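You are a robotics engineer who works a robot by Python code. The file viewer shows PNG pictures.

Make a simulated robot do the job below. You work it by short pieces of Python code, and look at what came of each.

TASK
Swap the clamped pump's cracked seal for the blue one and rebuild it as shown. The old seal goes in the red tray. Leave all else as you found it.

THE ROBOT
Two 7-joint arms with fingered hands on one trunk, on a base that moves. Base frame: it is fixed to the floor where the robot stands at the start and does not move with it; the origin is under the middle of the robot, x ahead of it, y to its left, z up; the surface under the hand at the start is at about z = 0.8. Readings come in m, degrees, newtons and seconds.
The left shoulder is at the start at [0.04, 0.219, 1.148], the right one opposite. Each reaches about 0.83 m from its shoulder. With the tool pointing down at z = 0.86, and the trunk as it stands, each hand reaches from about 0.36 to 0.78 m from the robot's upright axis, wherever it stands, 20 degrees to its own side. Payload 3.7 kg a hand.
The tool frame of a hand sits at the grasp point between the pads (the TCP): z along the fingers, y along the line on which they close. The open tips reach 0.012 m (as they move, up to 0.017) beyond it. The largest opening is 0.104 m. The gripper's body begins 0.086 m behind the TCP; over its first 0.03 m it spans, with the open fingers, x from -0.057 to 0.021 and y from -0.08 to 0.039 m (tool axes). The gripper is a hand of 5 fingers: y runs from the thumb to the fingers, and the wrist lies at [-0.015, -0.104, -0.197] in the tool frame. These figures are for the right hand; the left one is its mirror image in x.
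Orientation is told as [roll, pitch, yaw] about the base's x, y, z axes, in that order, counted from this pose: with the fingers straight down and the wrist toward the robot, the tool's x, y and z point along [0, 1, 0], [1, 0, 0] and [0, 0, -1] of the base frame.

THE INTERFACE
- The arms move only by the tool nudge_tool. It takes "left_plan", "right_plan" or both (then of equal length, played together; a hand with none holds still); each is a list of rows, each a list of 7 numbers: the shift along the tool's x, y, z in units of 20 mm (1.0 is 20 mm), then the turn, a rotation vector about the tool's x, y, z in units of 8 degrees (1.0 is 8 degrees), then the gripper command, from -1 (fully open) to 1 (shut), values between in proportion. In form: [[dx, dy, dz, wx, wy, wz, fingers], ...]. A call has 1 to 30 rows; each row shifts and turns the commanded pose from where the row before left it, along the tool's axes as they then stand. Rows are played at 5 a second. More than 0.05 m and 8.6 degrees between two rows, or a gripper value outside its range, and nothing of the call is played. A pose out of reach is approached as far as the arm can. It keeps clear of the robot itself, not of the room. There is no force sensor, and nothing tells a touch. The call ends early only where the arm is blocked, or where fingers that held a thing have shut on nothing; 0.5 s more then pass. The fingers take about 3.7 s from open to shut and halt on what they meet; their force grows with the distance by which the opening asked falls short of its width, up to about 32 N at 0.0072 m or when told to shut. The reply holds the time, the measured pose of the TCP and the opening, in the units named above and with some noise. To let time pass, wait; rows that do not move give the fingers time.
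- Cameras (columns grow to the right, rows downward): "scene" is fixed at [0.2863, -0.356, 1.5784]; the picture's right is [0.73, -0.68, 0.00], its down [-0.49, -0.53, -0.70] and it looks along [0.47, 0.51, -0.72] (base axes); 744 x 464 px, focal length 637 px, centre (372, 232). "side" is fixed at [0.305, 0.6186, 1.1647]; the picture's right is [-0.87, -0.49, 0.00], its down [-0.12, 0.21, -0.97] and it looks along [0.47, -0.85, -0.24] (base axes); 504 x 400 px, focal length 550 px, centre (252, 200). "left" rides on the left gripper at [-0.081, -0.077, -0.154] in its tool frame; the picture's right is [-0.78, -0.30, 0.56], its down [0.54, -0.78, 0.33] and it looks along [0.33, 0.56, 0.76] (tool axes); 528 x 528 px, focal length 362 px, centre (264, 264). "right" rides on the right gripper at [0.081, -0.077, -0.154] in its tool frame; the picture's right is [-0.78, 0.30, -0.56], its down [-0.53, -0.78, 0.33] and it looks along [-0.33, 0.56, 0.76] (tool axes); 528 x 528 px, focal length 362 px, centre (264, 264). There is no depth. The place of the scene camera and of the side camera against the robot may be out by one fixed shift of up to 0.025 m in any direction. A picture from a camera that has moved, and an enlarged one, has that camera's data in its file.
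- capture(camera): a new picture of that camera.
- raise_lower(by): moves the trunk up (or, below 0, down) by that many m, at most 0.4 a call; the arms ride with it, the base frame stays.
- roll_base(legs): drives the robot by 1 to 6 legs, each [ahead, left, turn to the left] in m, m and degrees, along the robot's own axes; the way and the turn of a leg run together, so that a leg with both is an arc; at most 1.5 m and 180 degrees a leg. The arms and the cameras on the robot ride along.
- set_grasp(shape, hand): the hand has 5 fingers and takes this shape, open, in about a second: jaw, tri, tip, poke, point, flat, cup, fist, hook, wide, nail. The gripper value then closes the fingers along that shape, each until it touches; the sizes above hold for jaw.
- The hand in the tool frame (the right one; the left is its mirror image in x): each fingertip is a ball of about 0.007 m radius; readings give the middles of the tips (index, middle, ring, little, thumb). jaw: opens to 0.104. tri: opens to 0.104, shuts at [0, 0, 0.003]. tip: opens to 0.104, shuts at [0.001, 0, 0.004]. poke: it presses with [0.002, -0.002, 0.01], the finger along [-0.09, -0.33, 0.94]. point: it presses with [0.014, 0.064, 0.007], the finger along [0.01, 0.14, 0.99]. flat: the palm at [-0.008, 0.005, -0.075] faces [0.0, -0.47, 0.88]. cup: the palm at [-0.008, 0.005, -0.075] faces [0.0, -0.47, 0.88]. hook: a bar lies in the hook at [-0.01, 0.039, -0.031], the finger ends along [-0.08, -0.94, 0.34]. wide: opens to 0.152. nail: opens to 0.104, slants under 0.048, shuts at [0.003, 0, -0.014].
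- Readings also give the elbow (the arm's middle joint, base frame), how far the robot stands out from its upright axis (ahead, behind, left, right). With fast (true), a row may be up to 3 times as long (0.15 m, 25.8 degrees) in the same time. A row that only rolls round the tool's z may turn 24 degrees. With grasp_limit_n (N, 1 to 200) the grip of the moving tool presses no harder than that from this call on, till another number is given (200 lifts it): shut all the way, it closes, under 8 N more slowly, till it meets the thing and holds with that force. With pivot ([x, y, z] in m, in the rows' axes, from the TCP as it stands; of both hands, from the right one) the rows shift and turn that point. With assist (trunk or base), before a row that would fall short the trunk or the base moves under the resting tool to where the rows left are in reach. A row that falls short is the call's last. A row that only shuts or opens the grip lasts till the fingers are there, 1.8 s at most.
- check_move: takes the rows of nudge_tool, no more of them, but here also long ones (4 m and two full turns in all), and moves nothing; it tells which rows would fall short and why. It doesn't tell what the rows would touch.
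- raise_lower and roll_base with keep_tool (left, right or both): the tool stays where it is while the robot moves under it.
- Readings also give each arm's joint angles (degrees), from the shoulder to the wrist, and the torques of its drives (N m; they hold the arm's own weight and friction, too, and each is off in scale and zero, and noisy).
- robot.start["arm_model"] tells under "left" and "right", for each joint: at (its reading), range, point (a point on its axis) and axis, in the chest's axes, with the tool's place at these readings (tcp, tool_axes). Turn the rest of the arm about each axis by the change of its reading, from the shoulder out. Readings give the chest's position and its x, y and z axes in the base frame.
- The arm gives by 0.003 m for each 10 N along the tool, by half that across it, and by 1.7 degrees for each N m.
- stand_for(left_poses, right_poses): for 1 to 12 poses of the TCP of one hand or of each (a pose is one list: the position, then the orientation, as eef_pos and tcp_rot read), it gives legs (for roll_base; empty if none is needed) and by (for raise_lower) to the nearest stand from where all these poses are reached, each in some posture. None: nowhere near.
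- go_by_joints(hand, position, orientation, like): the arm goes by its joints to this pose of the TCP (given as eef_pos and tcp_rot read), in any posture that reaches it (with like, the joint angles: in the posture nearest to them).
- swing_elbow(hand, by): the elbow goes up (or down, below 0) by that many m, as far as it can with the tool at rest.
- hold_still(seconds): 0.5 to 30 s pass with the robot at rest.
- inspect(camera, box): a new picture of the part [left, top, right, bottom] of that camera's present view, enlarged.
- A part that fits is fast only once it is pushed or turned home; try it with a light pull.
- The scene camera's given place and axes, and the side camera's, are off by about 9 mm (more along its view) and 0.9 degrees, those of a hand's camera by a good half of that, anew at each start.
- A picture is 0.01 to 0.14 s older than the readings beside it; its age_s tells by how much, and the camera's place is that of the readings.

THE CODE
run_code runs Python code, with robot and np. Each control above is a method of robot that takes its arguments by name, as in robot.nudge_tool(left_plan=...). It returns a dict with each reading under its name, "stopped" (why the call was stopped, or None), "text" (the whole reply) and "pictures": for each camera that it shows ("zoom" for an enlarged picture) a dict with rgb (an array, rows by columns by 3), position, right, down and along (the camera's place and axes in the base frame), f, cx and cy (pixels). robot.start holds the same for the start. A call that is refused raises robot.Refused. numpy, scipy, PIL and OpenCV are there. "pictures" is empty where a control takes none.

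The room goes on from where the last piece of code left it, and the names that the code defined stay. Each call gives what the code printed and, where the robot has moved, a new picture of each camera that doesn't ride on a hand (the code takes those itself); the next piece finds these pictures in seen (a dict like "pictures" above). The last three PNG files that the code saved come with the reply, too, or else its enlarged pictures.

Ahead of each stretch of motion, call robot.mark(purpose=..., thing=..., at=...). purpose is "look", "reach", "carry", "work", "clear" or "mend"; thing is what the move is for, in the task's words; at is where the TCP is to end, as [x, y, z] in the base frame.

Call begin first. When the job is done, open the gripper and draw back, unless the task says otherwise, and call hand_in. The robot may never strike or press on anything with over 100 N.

Request:
begin()

```text
The code runs in /workdir/runs/start0.
time: 0.0
left_eef_pos: [0.4467, 0.1948, 1.0659]
left_tcp_rot: [-0.1, 0.1, 0.0]
left_opening: 0.1036
left_shape: jaw
left_fingertips: [[-0.0059, 0.0577, 0.0025], [0.0108, 0.0588, 0.0043], [0.0287, 0.06, 0.0001], [0.0418, 0.0568, -0.0188], [0.0007, -0.0581, 0.0024]]
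left_joint angles: [78.1, 49.4, -50.1, 123.9, 64.4, -104.9, 60.2]
left_joint torques: [12.53, 2.72, 6.79, -0.73, -0.53, 0.28, 0.02]
left_elbow: [0.256, 0.4517, 1.1147]
right_eef_pos: [0.4424, -0.2164, 1.0733]
right_tcp_rot: [0.0, 0.1, 0.1]
right_opening: 0.1034
right_shape: jaw
right_fingertips: [[0.0055, 0.0587, 0.0033], [-0.0112, 0.0594, 0.0038], [-0.0283, 0.0589, -0.0003], [-0.0431, 0.0565, -0.0189], [0.0003, -0.0581, 0.0022]]
right_joint angles: [76.0, 51.5, -45.1, 124.3, -114.2, 106.5, -122.9]
right_joint torques: [12.58, 1.47, 6.83, -0.73, -0.83, -0.59, -0.02]
right_elbow: [0.2454, -0.4604, 1.1103]
trunk travel left (down, up): [-0.385, 0.086]
robot x, y, heading: [-0.0027, 0.0027, 0.1]
stands out: [0.524, 0.353, 0.524, 0.534]
chest position: [0.002, 0.0012, 1.147]
chest axes: [[1.0, 0.0, -0.0019], [0.0, 1.0, 0.0001], [0.0019, -0.0001, 1.0]]
at 0 s; pictures: scene, side
```

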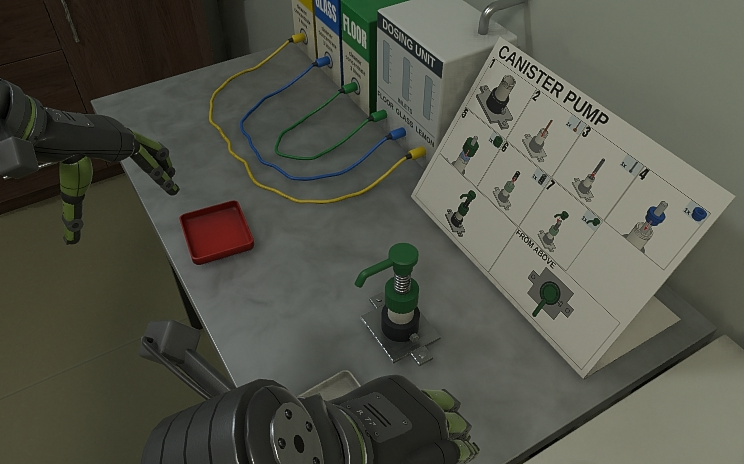

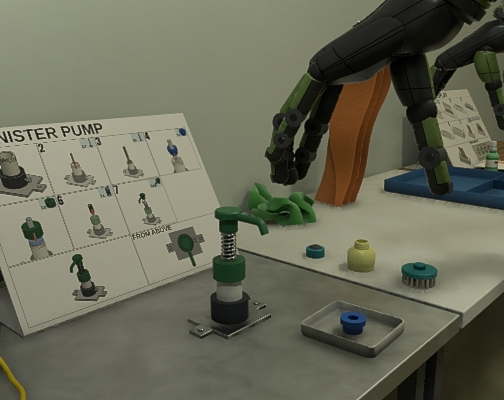

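```python
from PIL import Image
def sv(r,name,key=None,scale=1):
    p=r['pictures']; k=key or list(p)[0]
    im=Image.fromarray(p[k]['rgb'])
    if scale!=1: im=im.resize((int(im.width*scale),int(im.height*scale)),Image.LANCZOS)
    im.save(name); return p[k]
z=sv(robot.inspect(camera='scene',box=[455,35,625,195]),'a.png');print(z['rgb'].shape)
z=sv(robot.inspect(camera='scene',box=[560,110,740,290]),'b.png')
z=sv(robot.inspect(camera='scene',box=[420,110,620,280]),'c.png')
print(robot.start.keys()); print(robot.start['arm_model'])
```

```text
(464, 744, 3)
dict_keys(['stopped', 'text', 'time', 'left_eef_pos', 'left_tcp_rot', 'left_opening', 'left_shape', 'left_fingertips', 'left_joint angles', 'left_joint torques', 'left_elbow', 'right_eef_pos', 'right_tcp_rot', 'right_opening', 'right_shape', 'right_fingertips', 'right_joint angles', 'right_joint torques', 'right_elbow', 'trunk travel left (down, up)', 'robot x, y, heading', 'stands out', 'chest position', 'chest axes', 'pictures', 'arm_model'])
{'left': {'at': [78.08, 49.38, -50.11, 123.86, 64.39, -104.92, 60.17], 'range': [[-66.0, 170.0], [-23.0, 147.0], [-147.0, 147.0], [2.0, 144.0], [-164.0, 164.0], [-115.0, 115.0], [-172.0, 172.0]], 'point': [[0.0379, 0.1507, 0.0006], [0.0379, 0.2192, 0.0006], [0.0985, 0.2915, -0.012], [0.254, 0.45, -0.0315], [0.2937, 0.3786, 0.0185], [0.339, 0.2118, 0.1174], [0.3722, 0.2117, 0.0736]], 'axis': [[0.0, -1.0, 0.0001], [0.2047, 0.0001, 0.9788], [-0.6372, -0.7591, 0.1333], [0.3195, -0.4176, -0.8506], [-0.2273, 0.8377, -0.4966], [-0.6914, -0.498, -0.5234], [-0.6041, 0.0011, 0.7969]], 'slides': [False, False, False, False, False, False, False], 'tcp': [0.444, 0.1965, -0.0795], 'tool_axes': [[0.0001, 1.0, -0.0013], [1.0, -0.0001, 0.0028], [0.0028, -0.0013, -1.0]]}, 'right': {'at': [75.96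, 51.45, -45.08, 124.31, -114.22, 106.48, -122.87], 'range': [[-66.0, 170.0], [-23.0, 147.0], [-147.0, 147.0], [2.0, 144.0], [-164.0, 164.0], [-115.0, 115.0], [-172.0, 172.0]], 'point': [[0.0379, -0.1505, 0.0007], [0.0379, -0.2191, 0.0007], [0.0954, -0.2935, -0.0136], [0.2439, -0.4583, -0.0359], [0.2846, -0.3908, 0.0185], [0.3331, -0.2304, 0.1261], [0.3663, -0.2304, 0.0823]], 'axis': [[0.0, -1.0, 0.0001], [-0.2408, -0.0001, -0.9706], [0.6048, -0.7821, -0.15], [-0.3655, -0.4399, 0.8203], [0.2434, 0.8054, 0.5404], [-0.6695, 0.5427, -0.5072], [0.6039, 0.0001, -0.797]], 'slides': [False, False, False, False, False, False, False], 'tcp': [0.4381, -0.2154, -0.0708], 'tool_axes': [[-0.0001, 1.0, 0.0], [1.0, 0.0001, 0.0027], [0.0027, 0.0, -1.0]]}}
at 0 s; pictures: a.png, b.png, c.png
```

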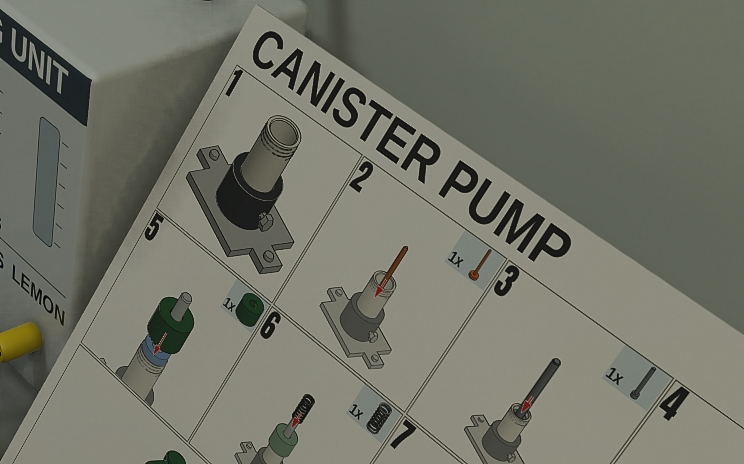

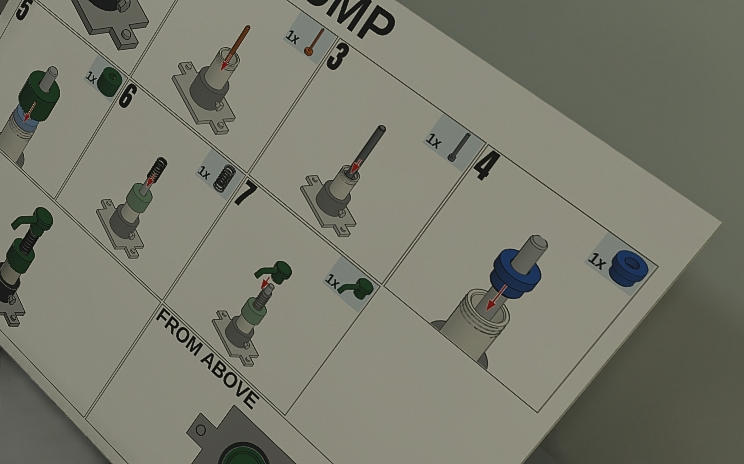

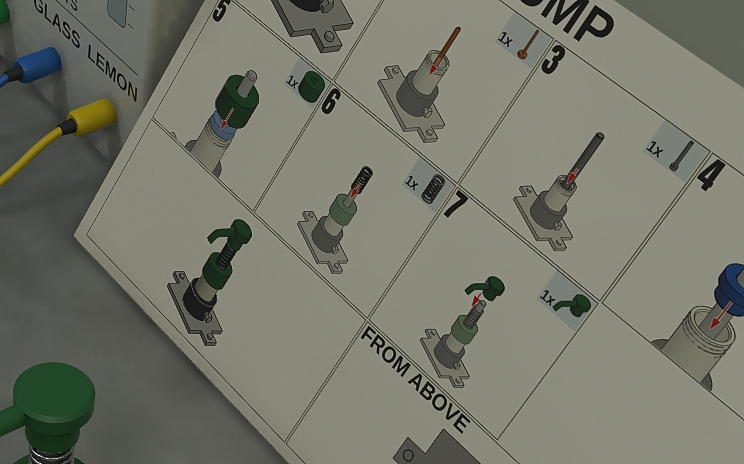

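```python
z=sv(robot.inspect(camera='scene',box=[340,230,460,370]),'a.png',scale=1.5)
z=sv(robot.inspect(camera='scene',box=[500,250,600,330]),'b.png',scale=1.5)
z=sv(robot.inspect(camera='side',box=[170,195,300,345]),'c.png',scale=2)
print(z.keys(), {k:v for k,v in z.items() if k!='rgb'})
```

```text
dict_keys(['position', 'right', 'down', 'along', 'f', 'cx', 'cy', 'age_s', 'rgb']) {'position': array([0.305 , 0.6186, 1.1647]), 'right': array([-0.8736, -0.4867,  0.    ]), 'down': array([-0.116 ,  0.2083, -0.9712]), 'along': array([ 0.4726, -0.8484, -0.2384]), 'f': 1465.3, 'cx': 297.3, 'cy': 13.3, 'age_s': 0.073}
at 0 s; pictures: a.png, b.png, c.png
```

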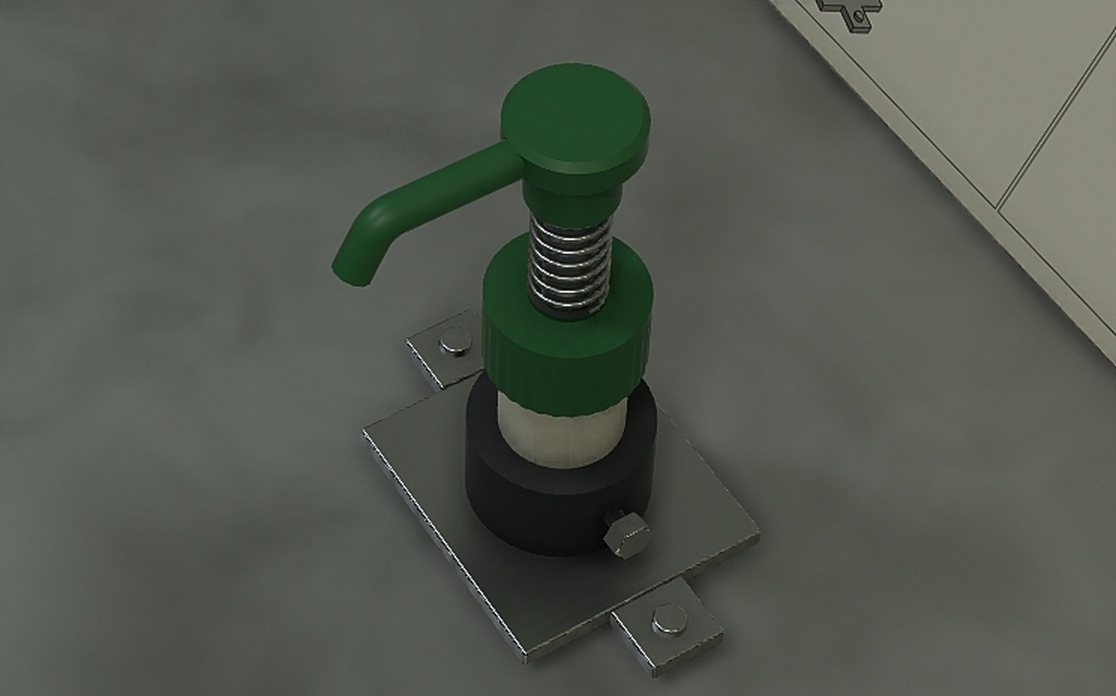

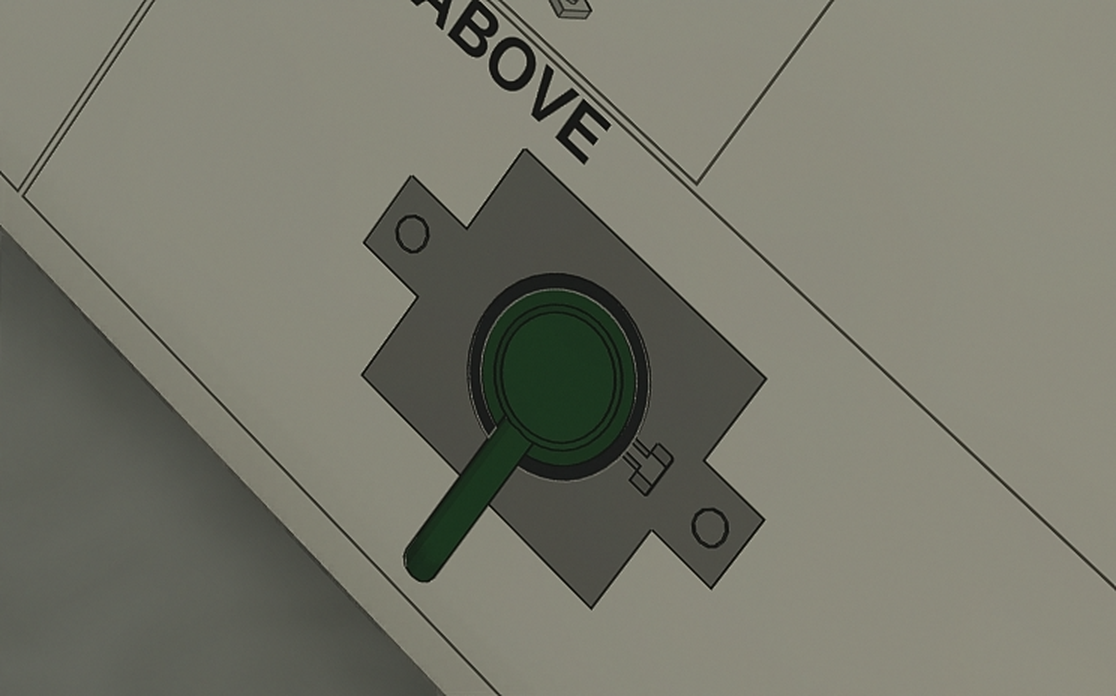

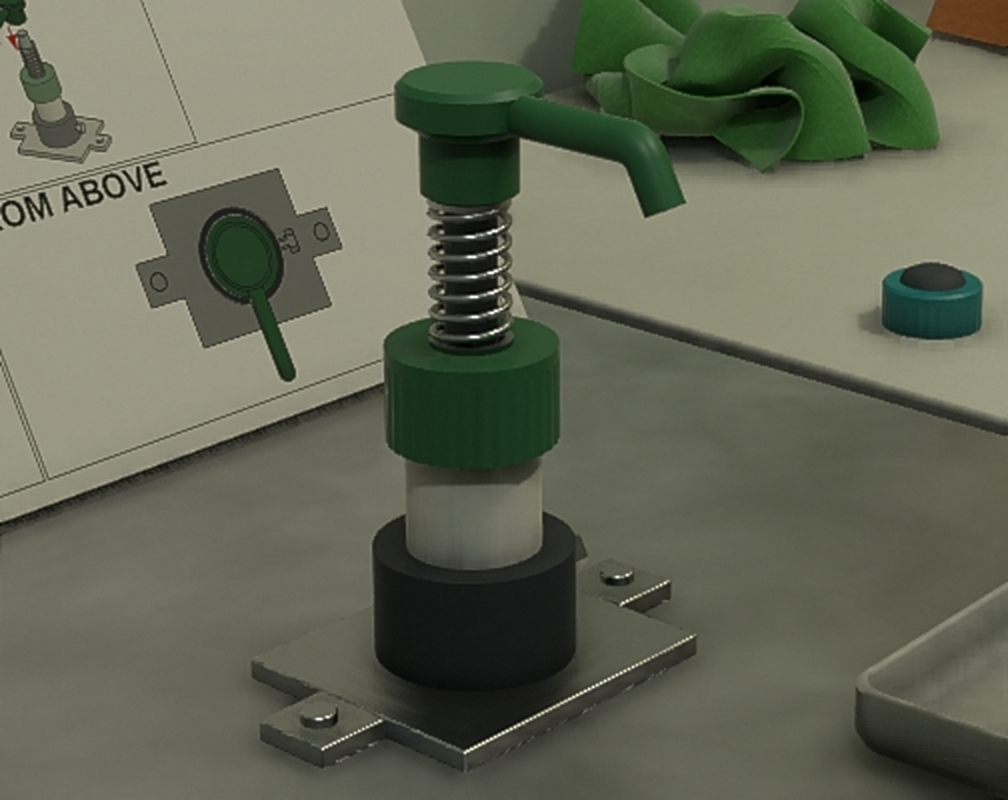

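```python
z=sv(robot.inspect(camera='scene',box=[610,185,720,260]),'a.png',scale=1.5)
z=sv(robot.inspect(camera='scene',box=[430,115,530,190]),'b.png',scale=1.5)
z=sv(robot.inspect(camera='side',box=[300,285,410,365]),'c.png',scale=2)
```

```text
at 0 s; pictures: a.png, b.png, c.png
```

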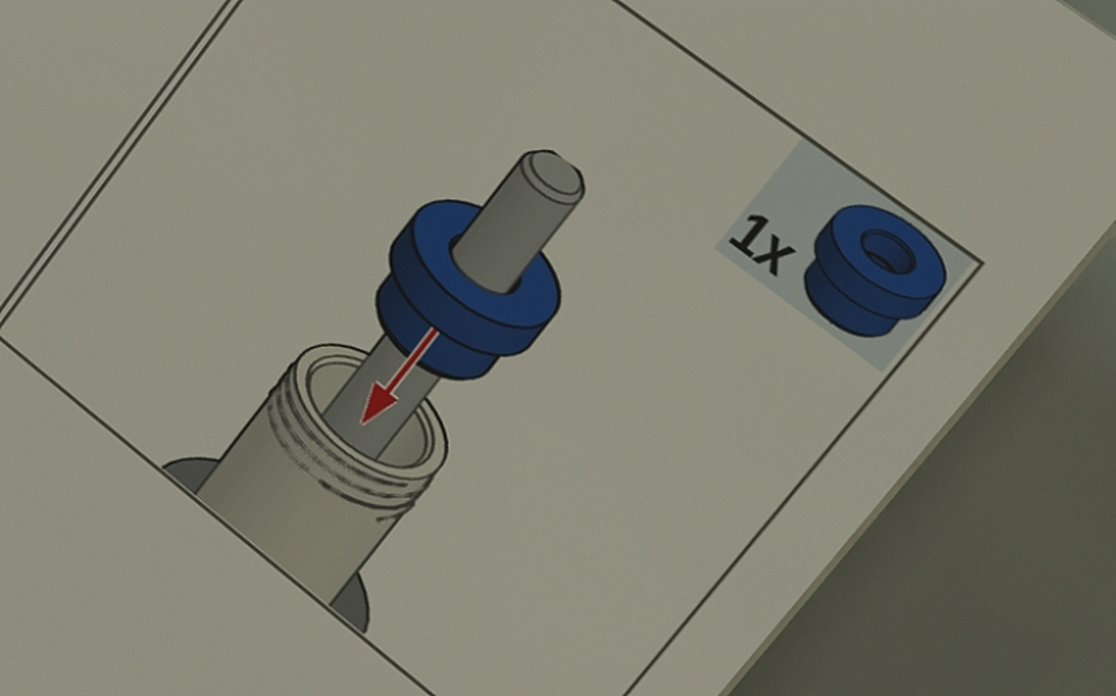

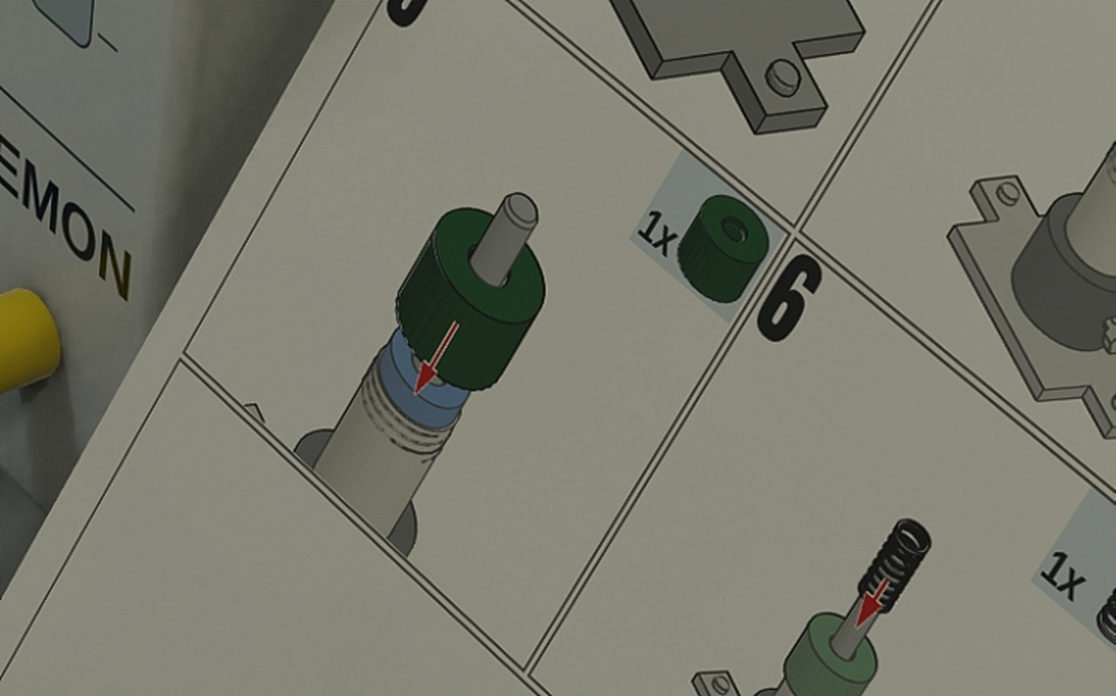

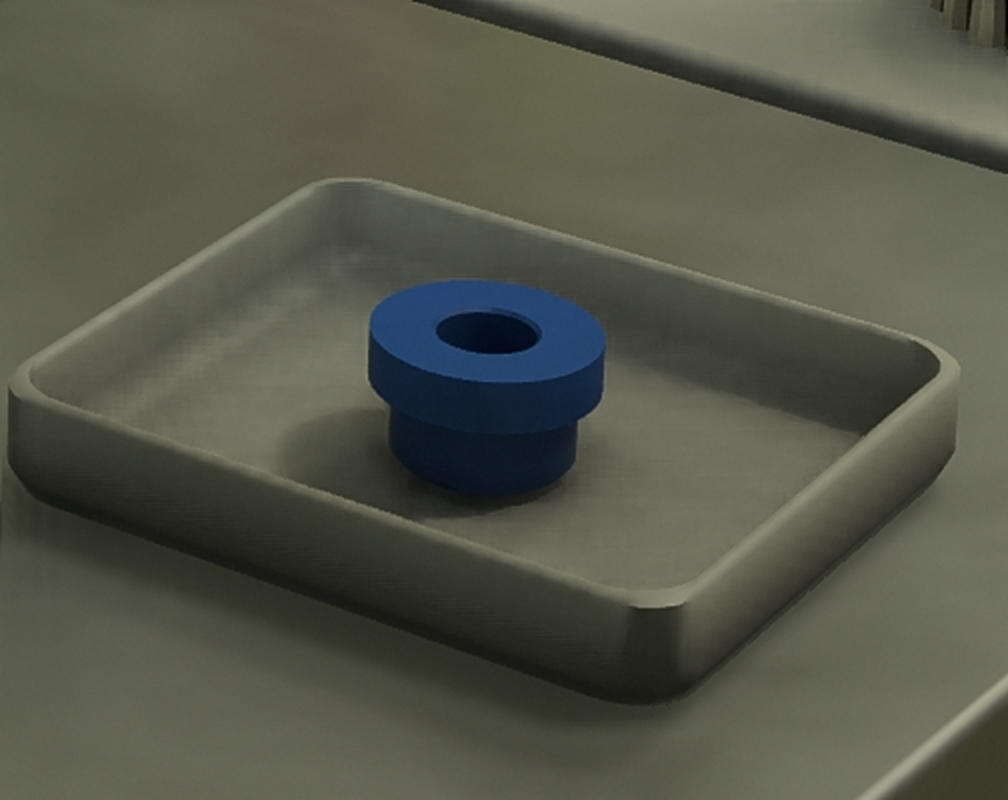

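```python
PL0=sv(robot.capture(camera='left'),'a.png',scale=2)
PR0=sv(robot.capture(camera='right'),'b.png',scale=2)
for z in (PL0,PR0): print({k:v for k,v in z.items() if k!='rgb'})
for k,z in robot.start['pictures'].items(): print(k,{k:v for k,v in z.items() if k!='rgb'})
z=sv(robot.inspect(camera='side',box=[0,110,230,330]),'c.png',scale=2)
```

```text
{'position': array([0.3715, 0.1143, 1.2185]), 'right': array([-0.2967, -0.7779, -0.554 ]), 'down': array([-0.7775,  0.5336, -0.3329]), 'along': array([ 0.5545,  0.332 , -0.7631]), 'f': 362.0, 'cx': 264.0, 'cy': 264.0, 'age_s': 0.029}
{'position': array([ 0.3651, -0.1351,  1.2292]), 'right': array([ 0.2964, -0.7771,  0.5552]), 'down': array([-0.7777, -0.5338, -0.332 ]), 'along': array([ 0.5544, -0.3333, -0.7626]), 'f': 362.0, 'cx': 264.0, 'cy': 264.0, 'age_s': 0.031}
scene {'position': array([ 0.2863, -0.356 ,  1.5784]), 'right': array([ 0.7349, -0.6781,  0.    ]), 'down': array([-0.4872, -0.528 , -0.6955]), 'along': array([ 0.4717,  0.5112, -0.7185]), 'f': 637.4, 'cx': 372.0, 'cy': 232.0, 'age_s': 0.044}
right {'position': array([ 0.3651, -0.1351,  1.2292]), 'right': array([ 0.2964, -0.7771,  0.5552]), 'down': array([-0.7777, -0.5338, -0.332 ]), 'along': array([ 0.5544, -0.3333, -0.7626]), 'f': 362.0, 'cx': 264.0, 'cy': 264.0, 'age_s': 0.031}
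left {'position': array([0.3715, 0.1143, 1.2185]), 'right': array([-0.2967, -0.7779, -0.554 ]), 'down': array([-0.7775,  0.5336, -0.3329]), 'along': array([ 0.5545,  0.332 , -0.7631]), 'f': 362.0, 'cx': 264.0, 'cy': 264.0, 'age_s': 0.029}
side {'position': array([0.305 , 0.6186, 1.1647]), 'right': array([-0.8736, -0.4867,  0.    ]), 'down': array([-0.116 ,  0.2083, -0.9712]), 'along': array([ 0.4726, -0.8484, -0.2384]), 'f': 549.5, 'cx': 252.0, 'cy': 200.0, 'age_s': 0.073}
at 0 s; pictures: a.png, b.png, c.png
```

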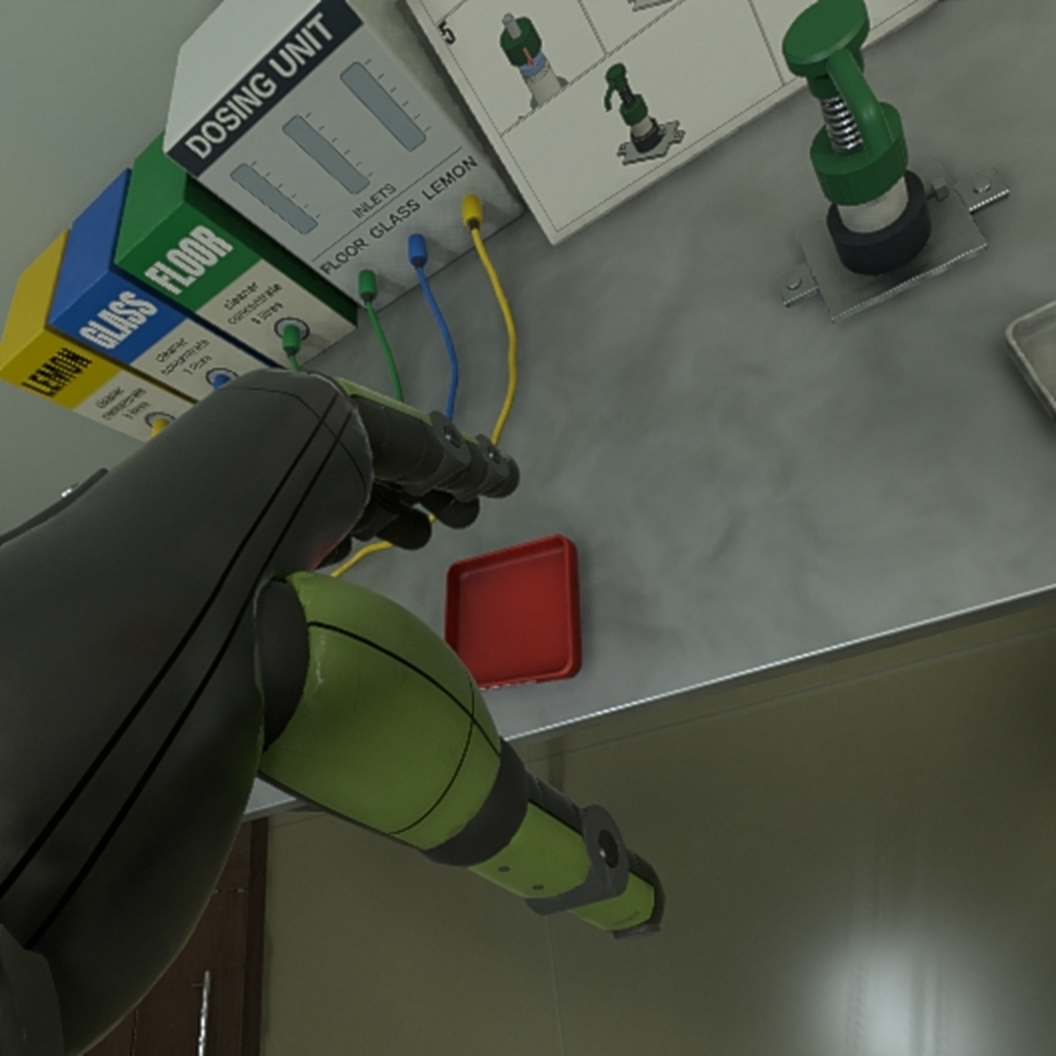

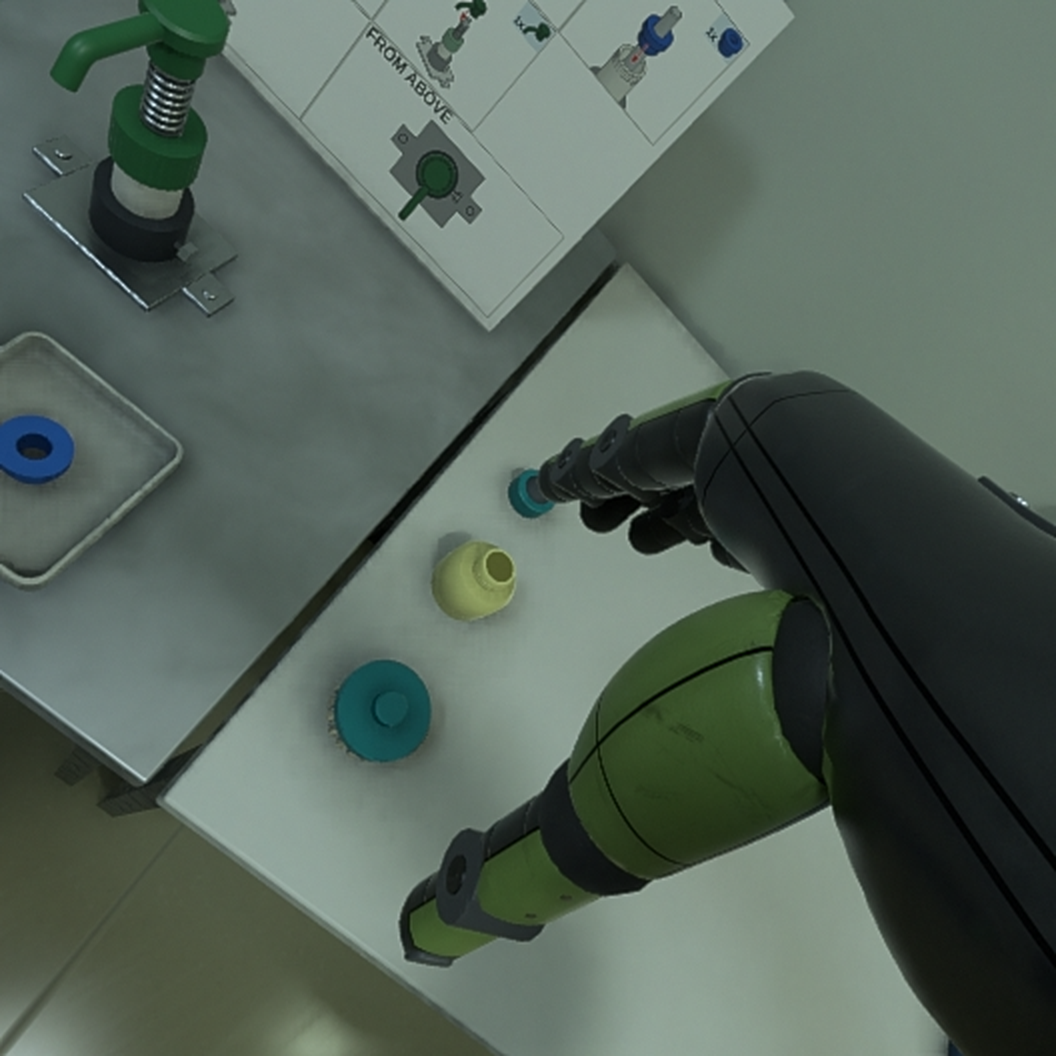

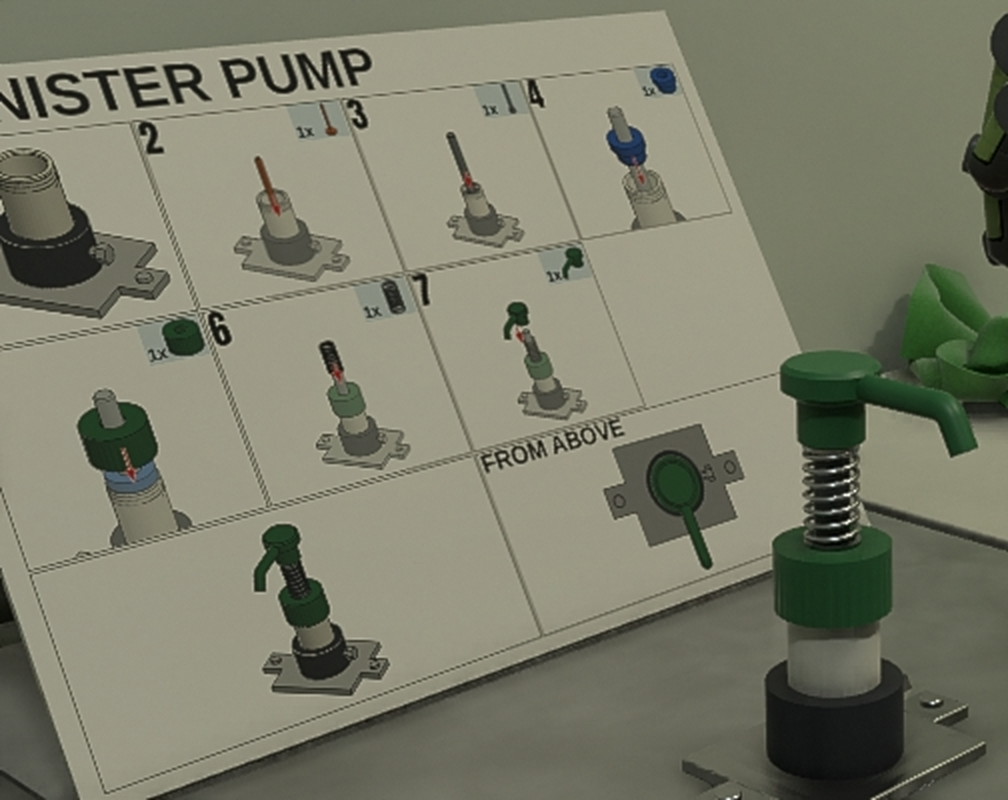

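```python
Z={}
def zoom(cam,box,name,fn=None,scale=2):
    z=sv(robot.inspect(camera=cam,box=box),fn or 'z.png',scale=scale); z=dict(z); z['cam']=cam; z['scale']=scale; Z[name]=z; return z
def ray(p,u,v,s=None):
    s=p.get('scale',1) if s is None else s
    u=(u+0.5)/s; v=(v+0.5)/s
    d=p['along']+p['right']*(u-p['cx'])/p['f']+p['down']*(v-p['cy'])/p['f']
    return np.array(p['position']),d/np.linalg.norm(d)
def proj(p,X,s=None):
    s=p.get('scale',1) if s is None else s
    d=np.asarray(X)-p['position']; zz=d@p['along']
    return np.stack([(p['cx']+p['f']*(d@p['right'])/zz)*s-0.5,(p['cy']+p['f']*(d@p['down'])/zz)*s-0.5],-1)
def tri(rays):
    A=np.zeros((3,3));b=np.zeros(3)
    for o,d in rays:
        M=np.eye(3)-np.outer(d,d);A+=M;b+=M@o
    X=np.linalg.solve(A,b)
    return X,[float(np.linalg.norm(np.cross(X-o,d))) for o,d in rays]
def onz(p,u,v,z):
    o,d=ray(p,u,v); return o+d*(z-o[2])/d[2]
zoom('left',[360,0,528,168],'L0','a.png')
zoom('right',[0,0,168,168],'R0','b.png')
zoom('scene',[340,230,460,370],'S0','c.png',1.5)
zoom('side',[170,195,300,345],'D0','d.png',2)
import os; os.remove('d.png')
for k in Z: print(k,Z[k]['f'],Z[k]['cx'],Z[k]['cy'],Z[k]['position'])
```

```text
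L0 1137.6 -301.7 829.7 [0.3715 0.1143 1.2185]
R0 1137.6 829.7 829.7 [ 0.3651 -0.1351  1.2292]
S0 2112.6 279.2 6.6 [ 0.2863 -0.356   1.5784]
D0 1465.3 297.3 13.3 [0.305  0.6186 1.1647]
at 0 s; pictures: a.png, b.png, c.png
```

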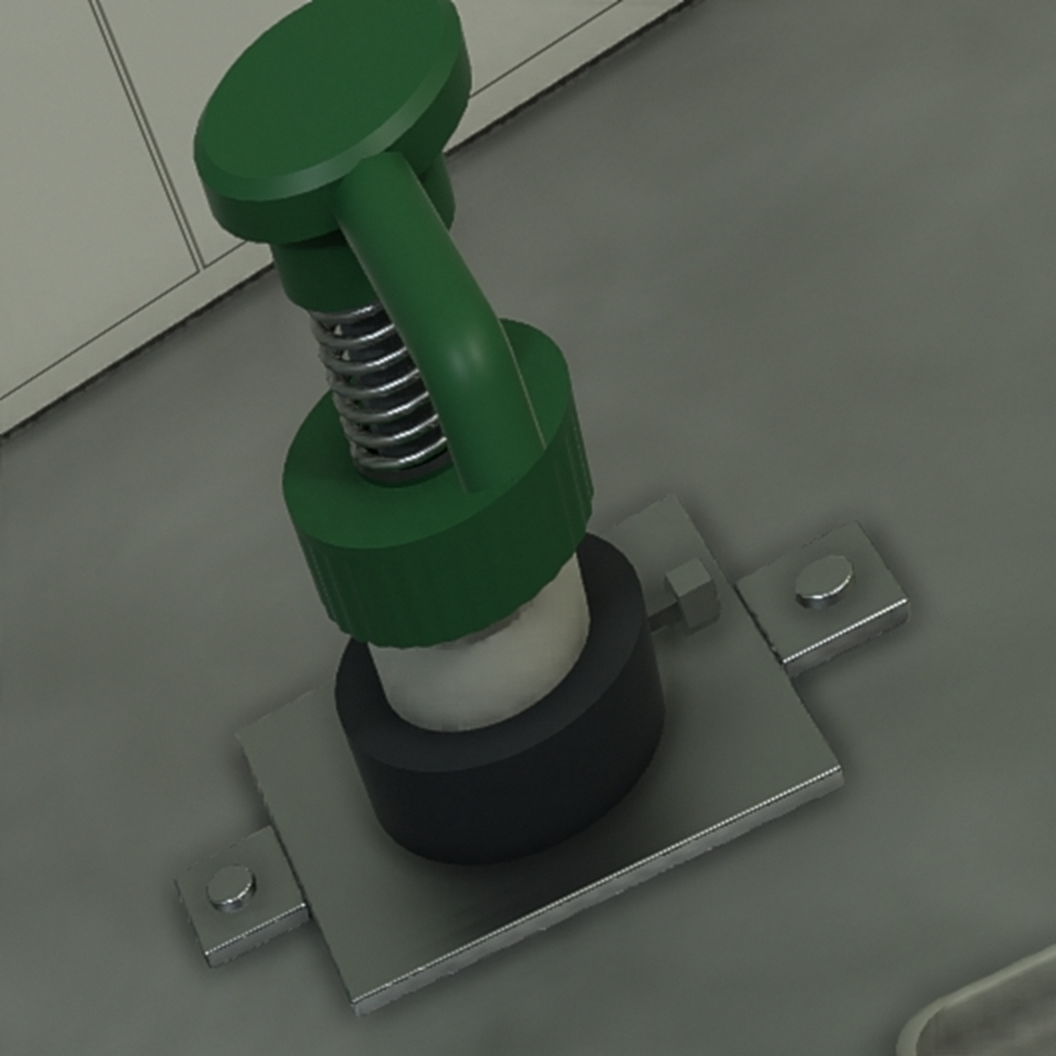

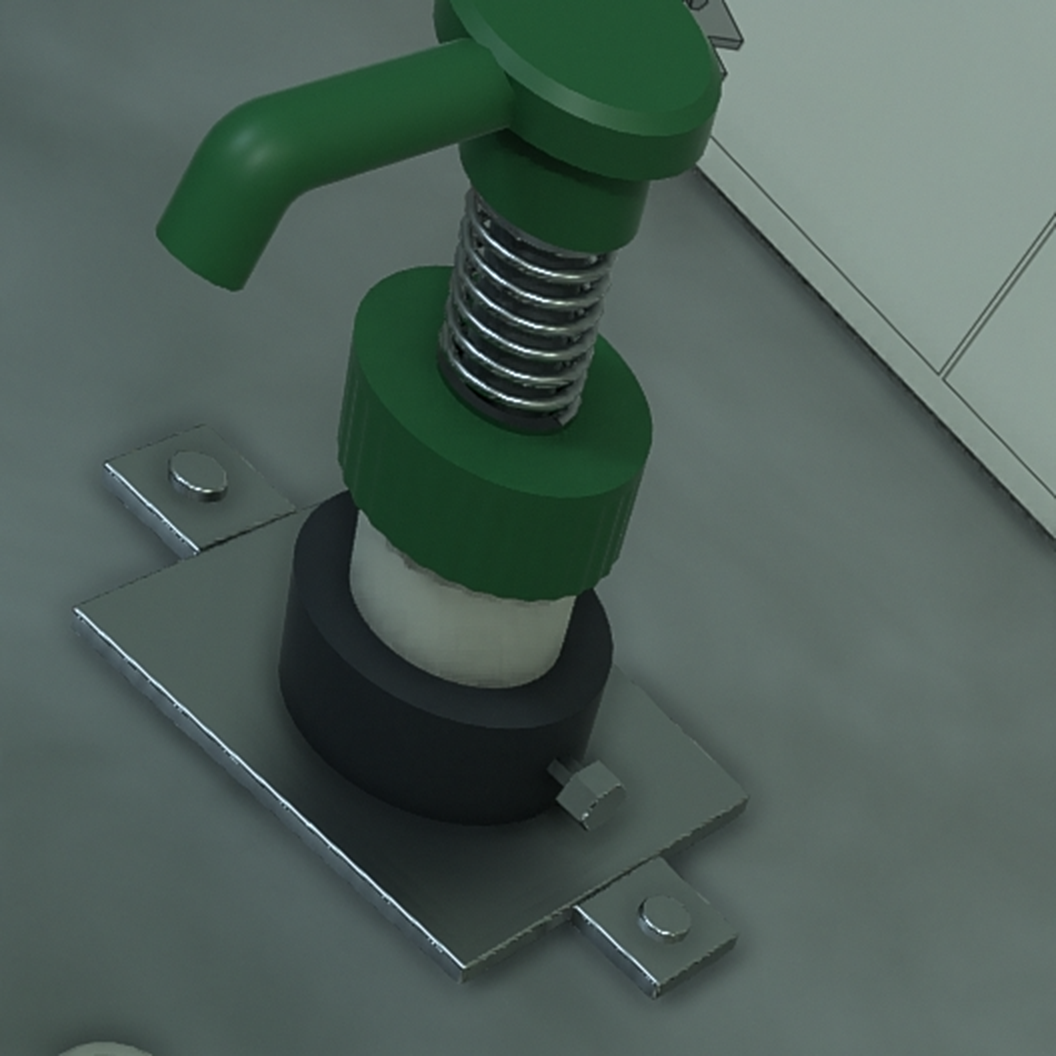

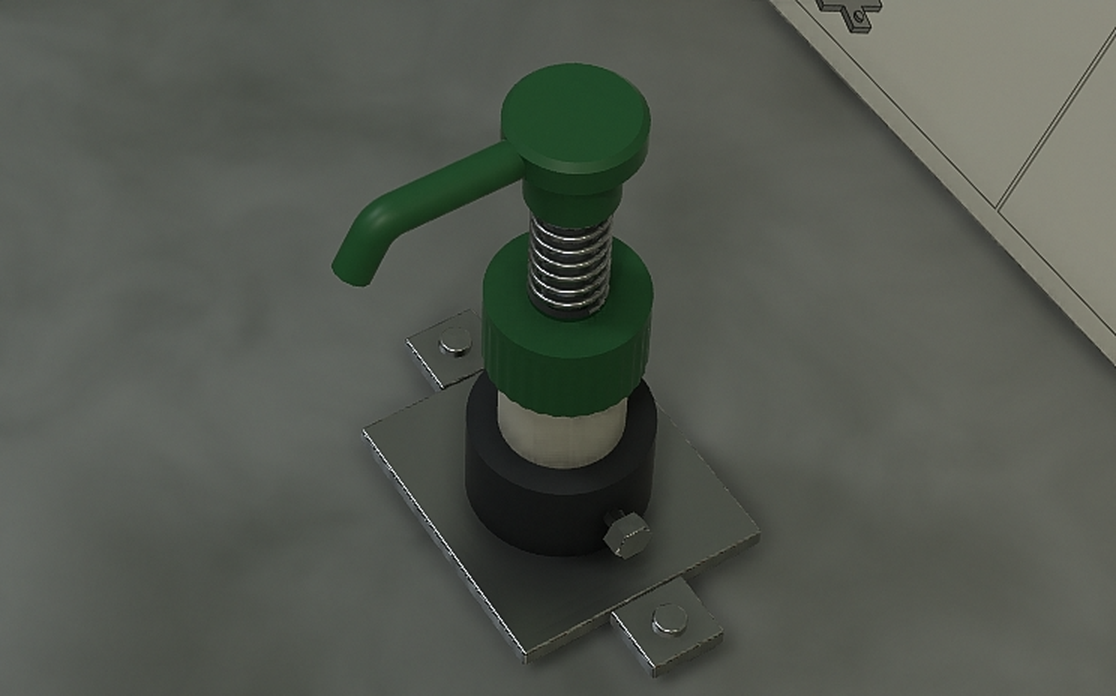

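```python
OBS={
'A':{'L0':(356,1002),'R0':(75,610),'S0':(362,431),'D0':(465,752)},
'B':{'L0':(841,768),'R0':(463,968),'S0':(526,655),'D0':(695,635)},
'C':{'L0':(673,494),'R0':(747,797),'S0':(759,533)},
'D':{'L0':(236,735),'D0':(251,660)},
'bl':{'L0':(230,884),'R0':(198,470),'S0':(455,339),'D0':(319,712)},
'br':{'L0':(824,577),'R0':(666,915),'S0':(670,618),'D0':(617,571)},
'tl':{'L0':(207,955),'R0':(105,464),'S0':(406,342),'D0':(323,752)},
'tr':{'L0':(907,599),'R0':(657,986),'S0':(654,669),'D0':(670,582)},
}
np.set_printoptions(precision=4,suppress=True,linewidth=150)
for n,o in OBS.items():
    X,e=tri([ray(Z[k],*uv) for k,uv in o.items()]); print(n,X,np.round(e,4))
    if 'R0' in o: print('   hands',tri([ray(Z[k],*o[k]) for k in ('L0','R0')]))
def full(cam,name,fn,scale=2):
    z=dict(sv(robot.capture(camera=cam),fn,scale=scale)); z['cam']=cam; z['scale']=scale; Z[name]=z; return z
full('scene','SF','a.png'); full('side','DF','b.png',2.5)
Z['LF']=dict(PL0,cam='left',scale=2); Z['RF']=dict(PR0,cam='right',scale=2)
```

```text
A [0.654  0.0554 0.823 ] [0.0076 0.005  0.0096 0.0053]
   hands (array([0.6535, 0.049 , 0.8263]), [0.002142344580236645, 0.0021423445802364652])
B [ 0.6356 -0.0295  0.8232] [0.0058 0.0045 0.0071 0.0052]
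   hands (array([ 0.6375, -0.0339,  0.824 ]), [0.0022179584798591744, 0.002217958479859147])
C [ 0.7043 -0.0471  0.8343] [0.0014 0.0055 0.0042]
   hands (array([ 0.7115, -0.0499,  0.8247]), [0.001999828951152316, 0.0019998289511523573])
D [0.74   0.0304 0.8124] [0.002 0.002]
bl [0.6946 0.0597 0.826 ] [0.0077 0.0047 0.0097 0.0056]
   hands (array([0.6925, 0.0531, 0.8303]), [0.0018698247938818127, 0.0018698247938819207])
br [ 0.6708 -0.0494  0.8264] [0.0053 0.0045 0.007  0.0055]
   hands (array([ 0.6726, -0.0538,  0.8267]), [0.001954512990029422, 0.0019545129900295417])
tl [0.6856 0.0709 0.8224] [0.008  0.0046 0.0098 0.0056]
   hands (array([0.6835, 0.0641, 0.8272]), [0.0019371439834476114, 0.0019371439834475735])
tr [ 0.6577 -0.0562  0.8232] [0.0056 0.0044 0.0066 0.0055]
   hands (array([ 0.6597, -0.0604,  0.8237]), [0.0023479917695470084, 0.002347991769546886])
at 0 s; pictures: a.png, b.png
```

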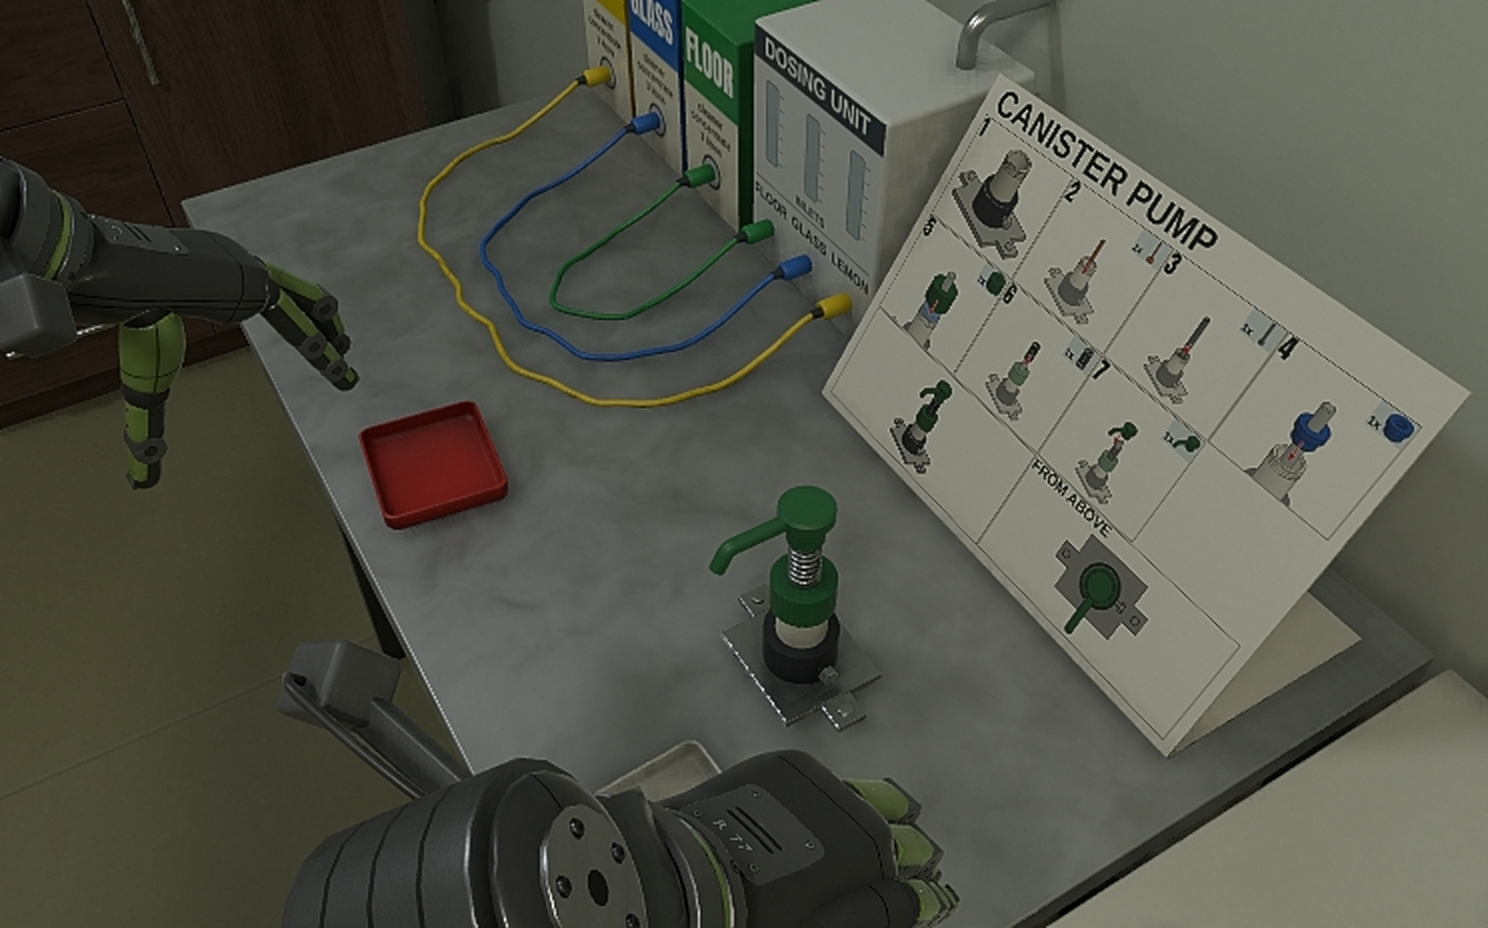

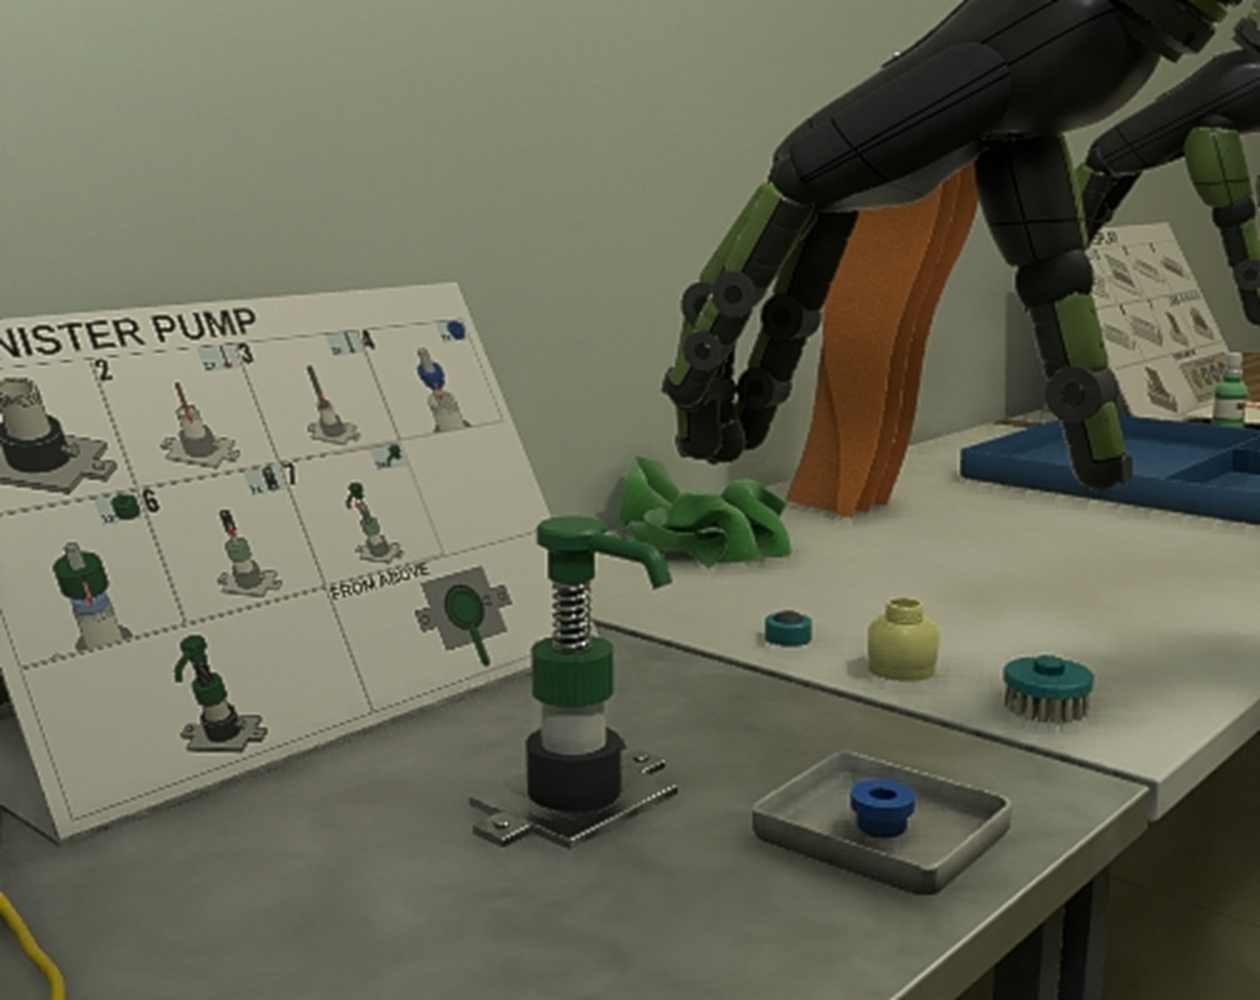

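```python
from scipy.spatial.transform import Rotation as Rot
from scipy.optimize import least_squares
OBS.update({
'cbl':{'SF':(822,392),'DF':(60,839),'LF':(554,244)},
'cbr':{'SF':(1168,756),'RF':(490,331)},
'ctr':{'SF':(1470,392),'DF':(457,282),'RF':(794,15)},
'cbm':{'SF':(978,543),'DF':(373,711),'L0':(203,268),'R0':(943,378),'S0':(998,208)},
'c3':{'SF':(1239,646),'RF':(563,238)},
'c2':{'SF':(1328,540),'RF':(654,145),'DF':(501,421)},
'tfr':{'DF':(1146,790),'RF':(146,782)},
'blue':{'DF':(883,793),'RF':(34,447)},
'yel':{'DF':(905,603),'RF':(498,564)},
'brush':{'DF':(1049,660),'RF':(391,708)},
'dos':{'SF':(756,22),'LF':(168,153)},
})
R0=np.array([[0,1,0],[1,0,0],[0,0,-1.]]).T
def Rof(rpy): return Rot.from_euler('xyz',rpy,degrees=True).as_matrix()@R0
def rpyof(R): return Rot.from_matrix(R@R0.T).as_euler('xyz',degrees=True)
st=robot.start
def tipw(r,h,i): return np.array(r[h+'_eef_pos'])+Rof(r[h+'_tcp_rot'])@np.array(r[h+'_fingertips'][i])
KN=[('SF',(141,478),tipw(st,'left',4),.002),('DF',(1103,465),tipw(st,'left',4),.002),('LF',(632,905),tipw(st,'left',4),.002),
('SF',(347,378),tipw(st,'left',0),.002),('LF',(500,475),tipw(st,'left',0),.002),('DF',(752,430),tipw(st,'left',0),.002),
('RF',(432,932),tipw(st,'right',4),.002),('RF',(555,480),tipw(st,'right',0),.002)]
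for k,uv,X,s in KN: print(k,uv,proj(Z[k],X))
CAMS=['scene','side','left','right']
COR={c:np.zeros(6) for c in CAMS}
def cor(p,c=None):
    c=COR[p['cam']] if c is None else c
    M=np.array([p['right'],p['down'],p['along']]).T
    U,_,Vt=np.linalg.svd(M);M=U@Vt
    M2=M@Rot.from_rotvec(c[3:]).as_matrix()
    q=dict(p);q['position']=p['position']+M@c[:3];q['right'],q['down'],q['along']=M2.T
    return q
def BA(extra=None,verbose=True):
    names=list(OBS); X0=np.array([tri([ray(cor(Z[k]),*uv) for k,uv in OBS[n].items()])[0] for n in names])
    def res(x,pr=False):
        C={c:x[6*i:6*i+6] for i,c in enumerate(CAMS)}; P=dict(zip(names,x[24:].reshape(-1,3)))
        used=set(k for n in names for k in OBS[n])|set(k[0] for k in KN)
        Q={k:cor(Z[k],C[Z[k]['cam']]) for k in used}; r=[]
        for n in names:
            for k,uv in OBS[n].items():
                e=proj(Q[k],P[n])-uv; r+=list(e/1.5)
                if pr and np.abs(e).max()>2.5: print(n,k,e)
        for k,uv,X,s in KN:
            q=Q[k]; d=(X-q['position'])@q['along']; e=(proj(q,X)-uv)/q['f']/q['scale']*d; r+=list(e/s)
            if pr: print('kn',k,e)
        for c in CAMS:
            sp,sr=(.014,.9) if c in('scene','side') else (.0035,.4)
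            r+=list(C[c][:3]/sp)+list(C[c][3:]/np.radians(sr))
        zs=[P[n][2] for n in 'A B C D tl tr'.split()]; r+=list((np.array(zs)-np.mean(zs))/.0003)
        r+=[(P['cbl'][2]-P['cbr'][2])/.0005,(P['cbl'][2]-P['tfr'][2]-.001)/.0015]
        if extra: r+=list(extra(P,C))
        return np.array(r)
    x0=np.r_[np.concatenate([COR[c] for c in CAMS]),X0.ravel()]
    s=least_squares(res,x0,loss='soft_l1',x_scale=0.01)
    res(s.x,verbose)
    for i,c in enumerate(CAMS): COR[c]=s.x[6*i:6*i+6]; print(c,COR[c][:3],np.degrees(COR[c][3:]))
    return dict(zip(names,s.x[24:].reshape(-1,3)))
P=BA()
for n in P: print(n,P[n])
```

```text
SF (141, 478) [199.4046 494.4839]
DF (1103, 465) [1061.5339  500.6652]
LF (632, 905) [609.806  909.5373]
SF (347, 378) [388.6084 402.9155]
LF (500, 475) [489.1686 487.9115]
DF (752, 430) [728.8979 459.2036]
RF (432, 932) [440.4931 897.453 ]
RF (555, 480) [562.3324 486.8858]
kn SF [ 0.0012 -0.0009]
kn DF [-0.0011  0.0007]
kn LF [-0.0016 -0.0021]
kn SF [-0.0037  0.0022]
kn LF [-0.0003  0.0008]
kn DF [ 0.0012 -0.0003]
kn RF [-0.0003 -0.0014]
kn RF [0.0013 0.0021]
scene [0.0153 0.0098 0.0179] [-0.2587  0.4914  0.4902]
side [-0.0037  0.0115  0.0099] [ 0.1686 -0.5671 -0.1431]
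left [-0.0024  0.0017 -0.0001] [-0.3652 -0.1658  0.2536]
right [ 0.0009 -0.0016  0.0095] [-0.262   0.1074  0.1887]
A [0.6698 0.0509 0.8031]
B [ 0.651  -0.0359  0.8032]
C [ 0.7282 -0.0526  0.8031]
D [0.7473 0.0348 0.803 ]
bl [0.7114 0.0552 0.8061]
br [ 0.687  -0.0565  0.8064]
tl [0.702  0.0667 0.8028]
tr [ 0.6736 -0.0633  0.8032]
cbl [0.9102 0.1811 0.8004]
cbr [ 0.8216 -0.23    0.8004]
ctr [ 0.9663 -0.2603  1.0637]
cbm [ 0.8669 -0.025   0.8091]
c3 [ 0.8669 -0.2301  0.8829]
c2 [ 0.9119 -0.2401  0.9611]
tfr [ 0.4163 -0.1792  0.7973]
blue [ 0.531  -0.0467  0.8226]
yel [ 0.6039 -0.2927  0.8497]
brush [ 0.4958 -0.2705  0.8332]
dos [1.0156 0.3776 1.033 ]
at 0 s; pictures: none, as the robot has not moved
```

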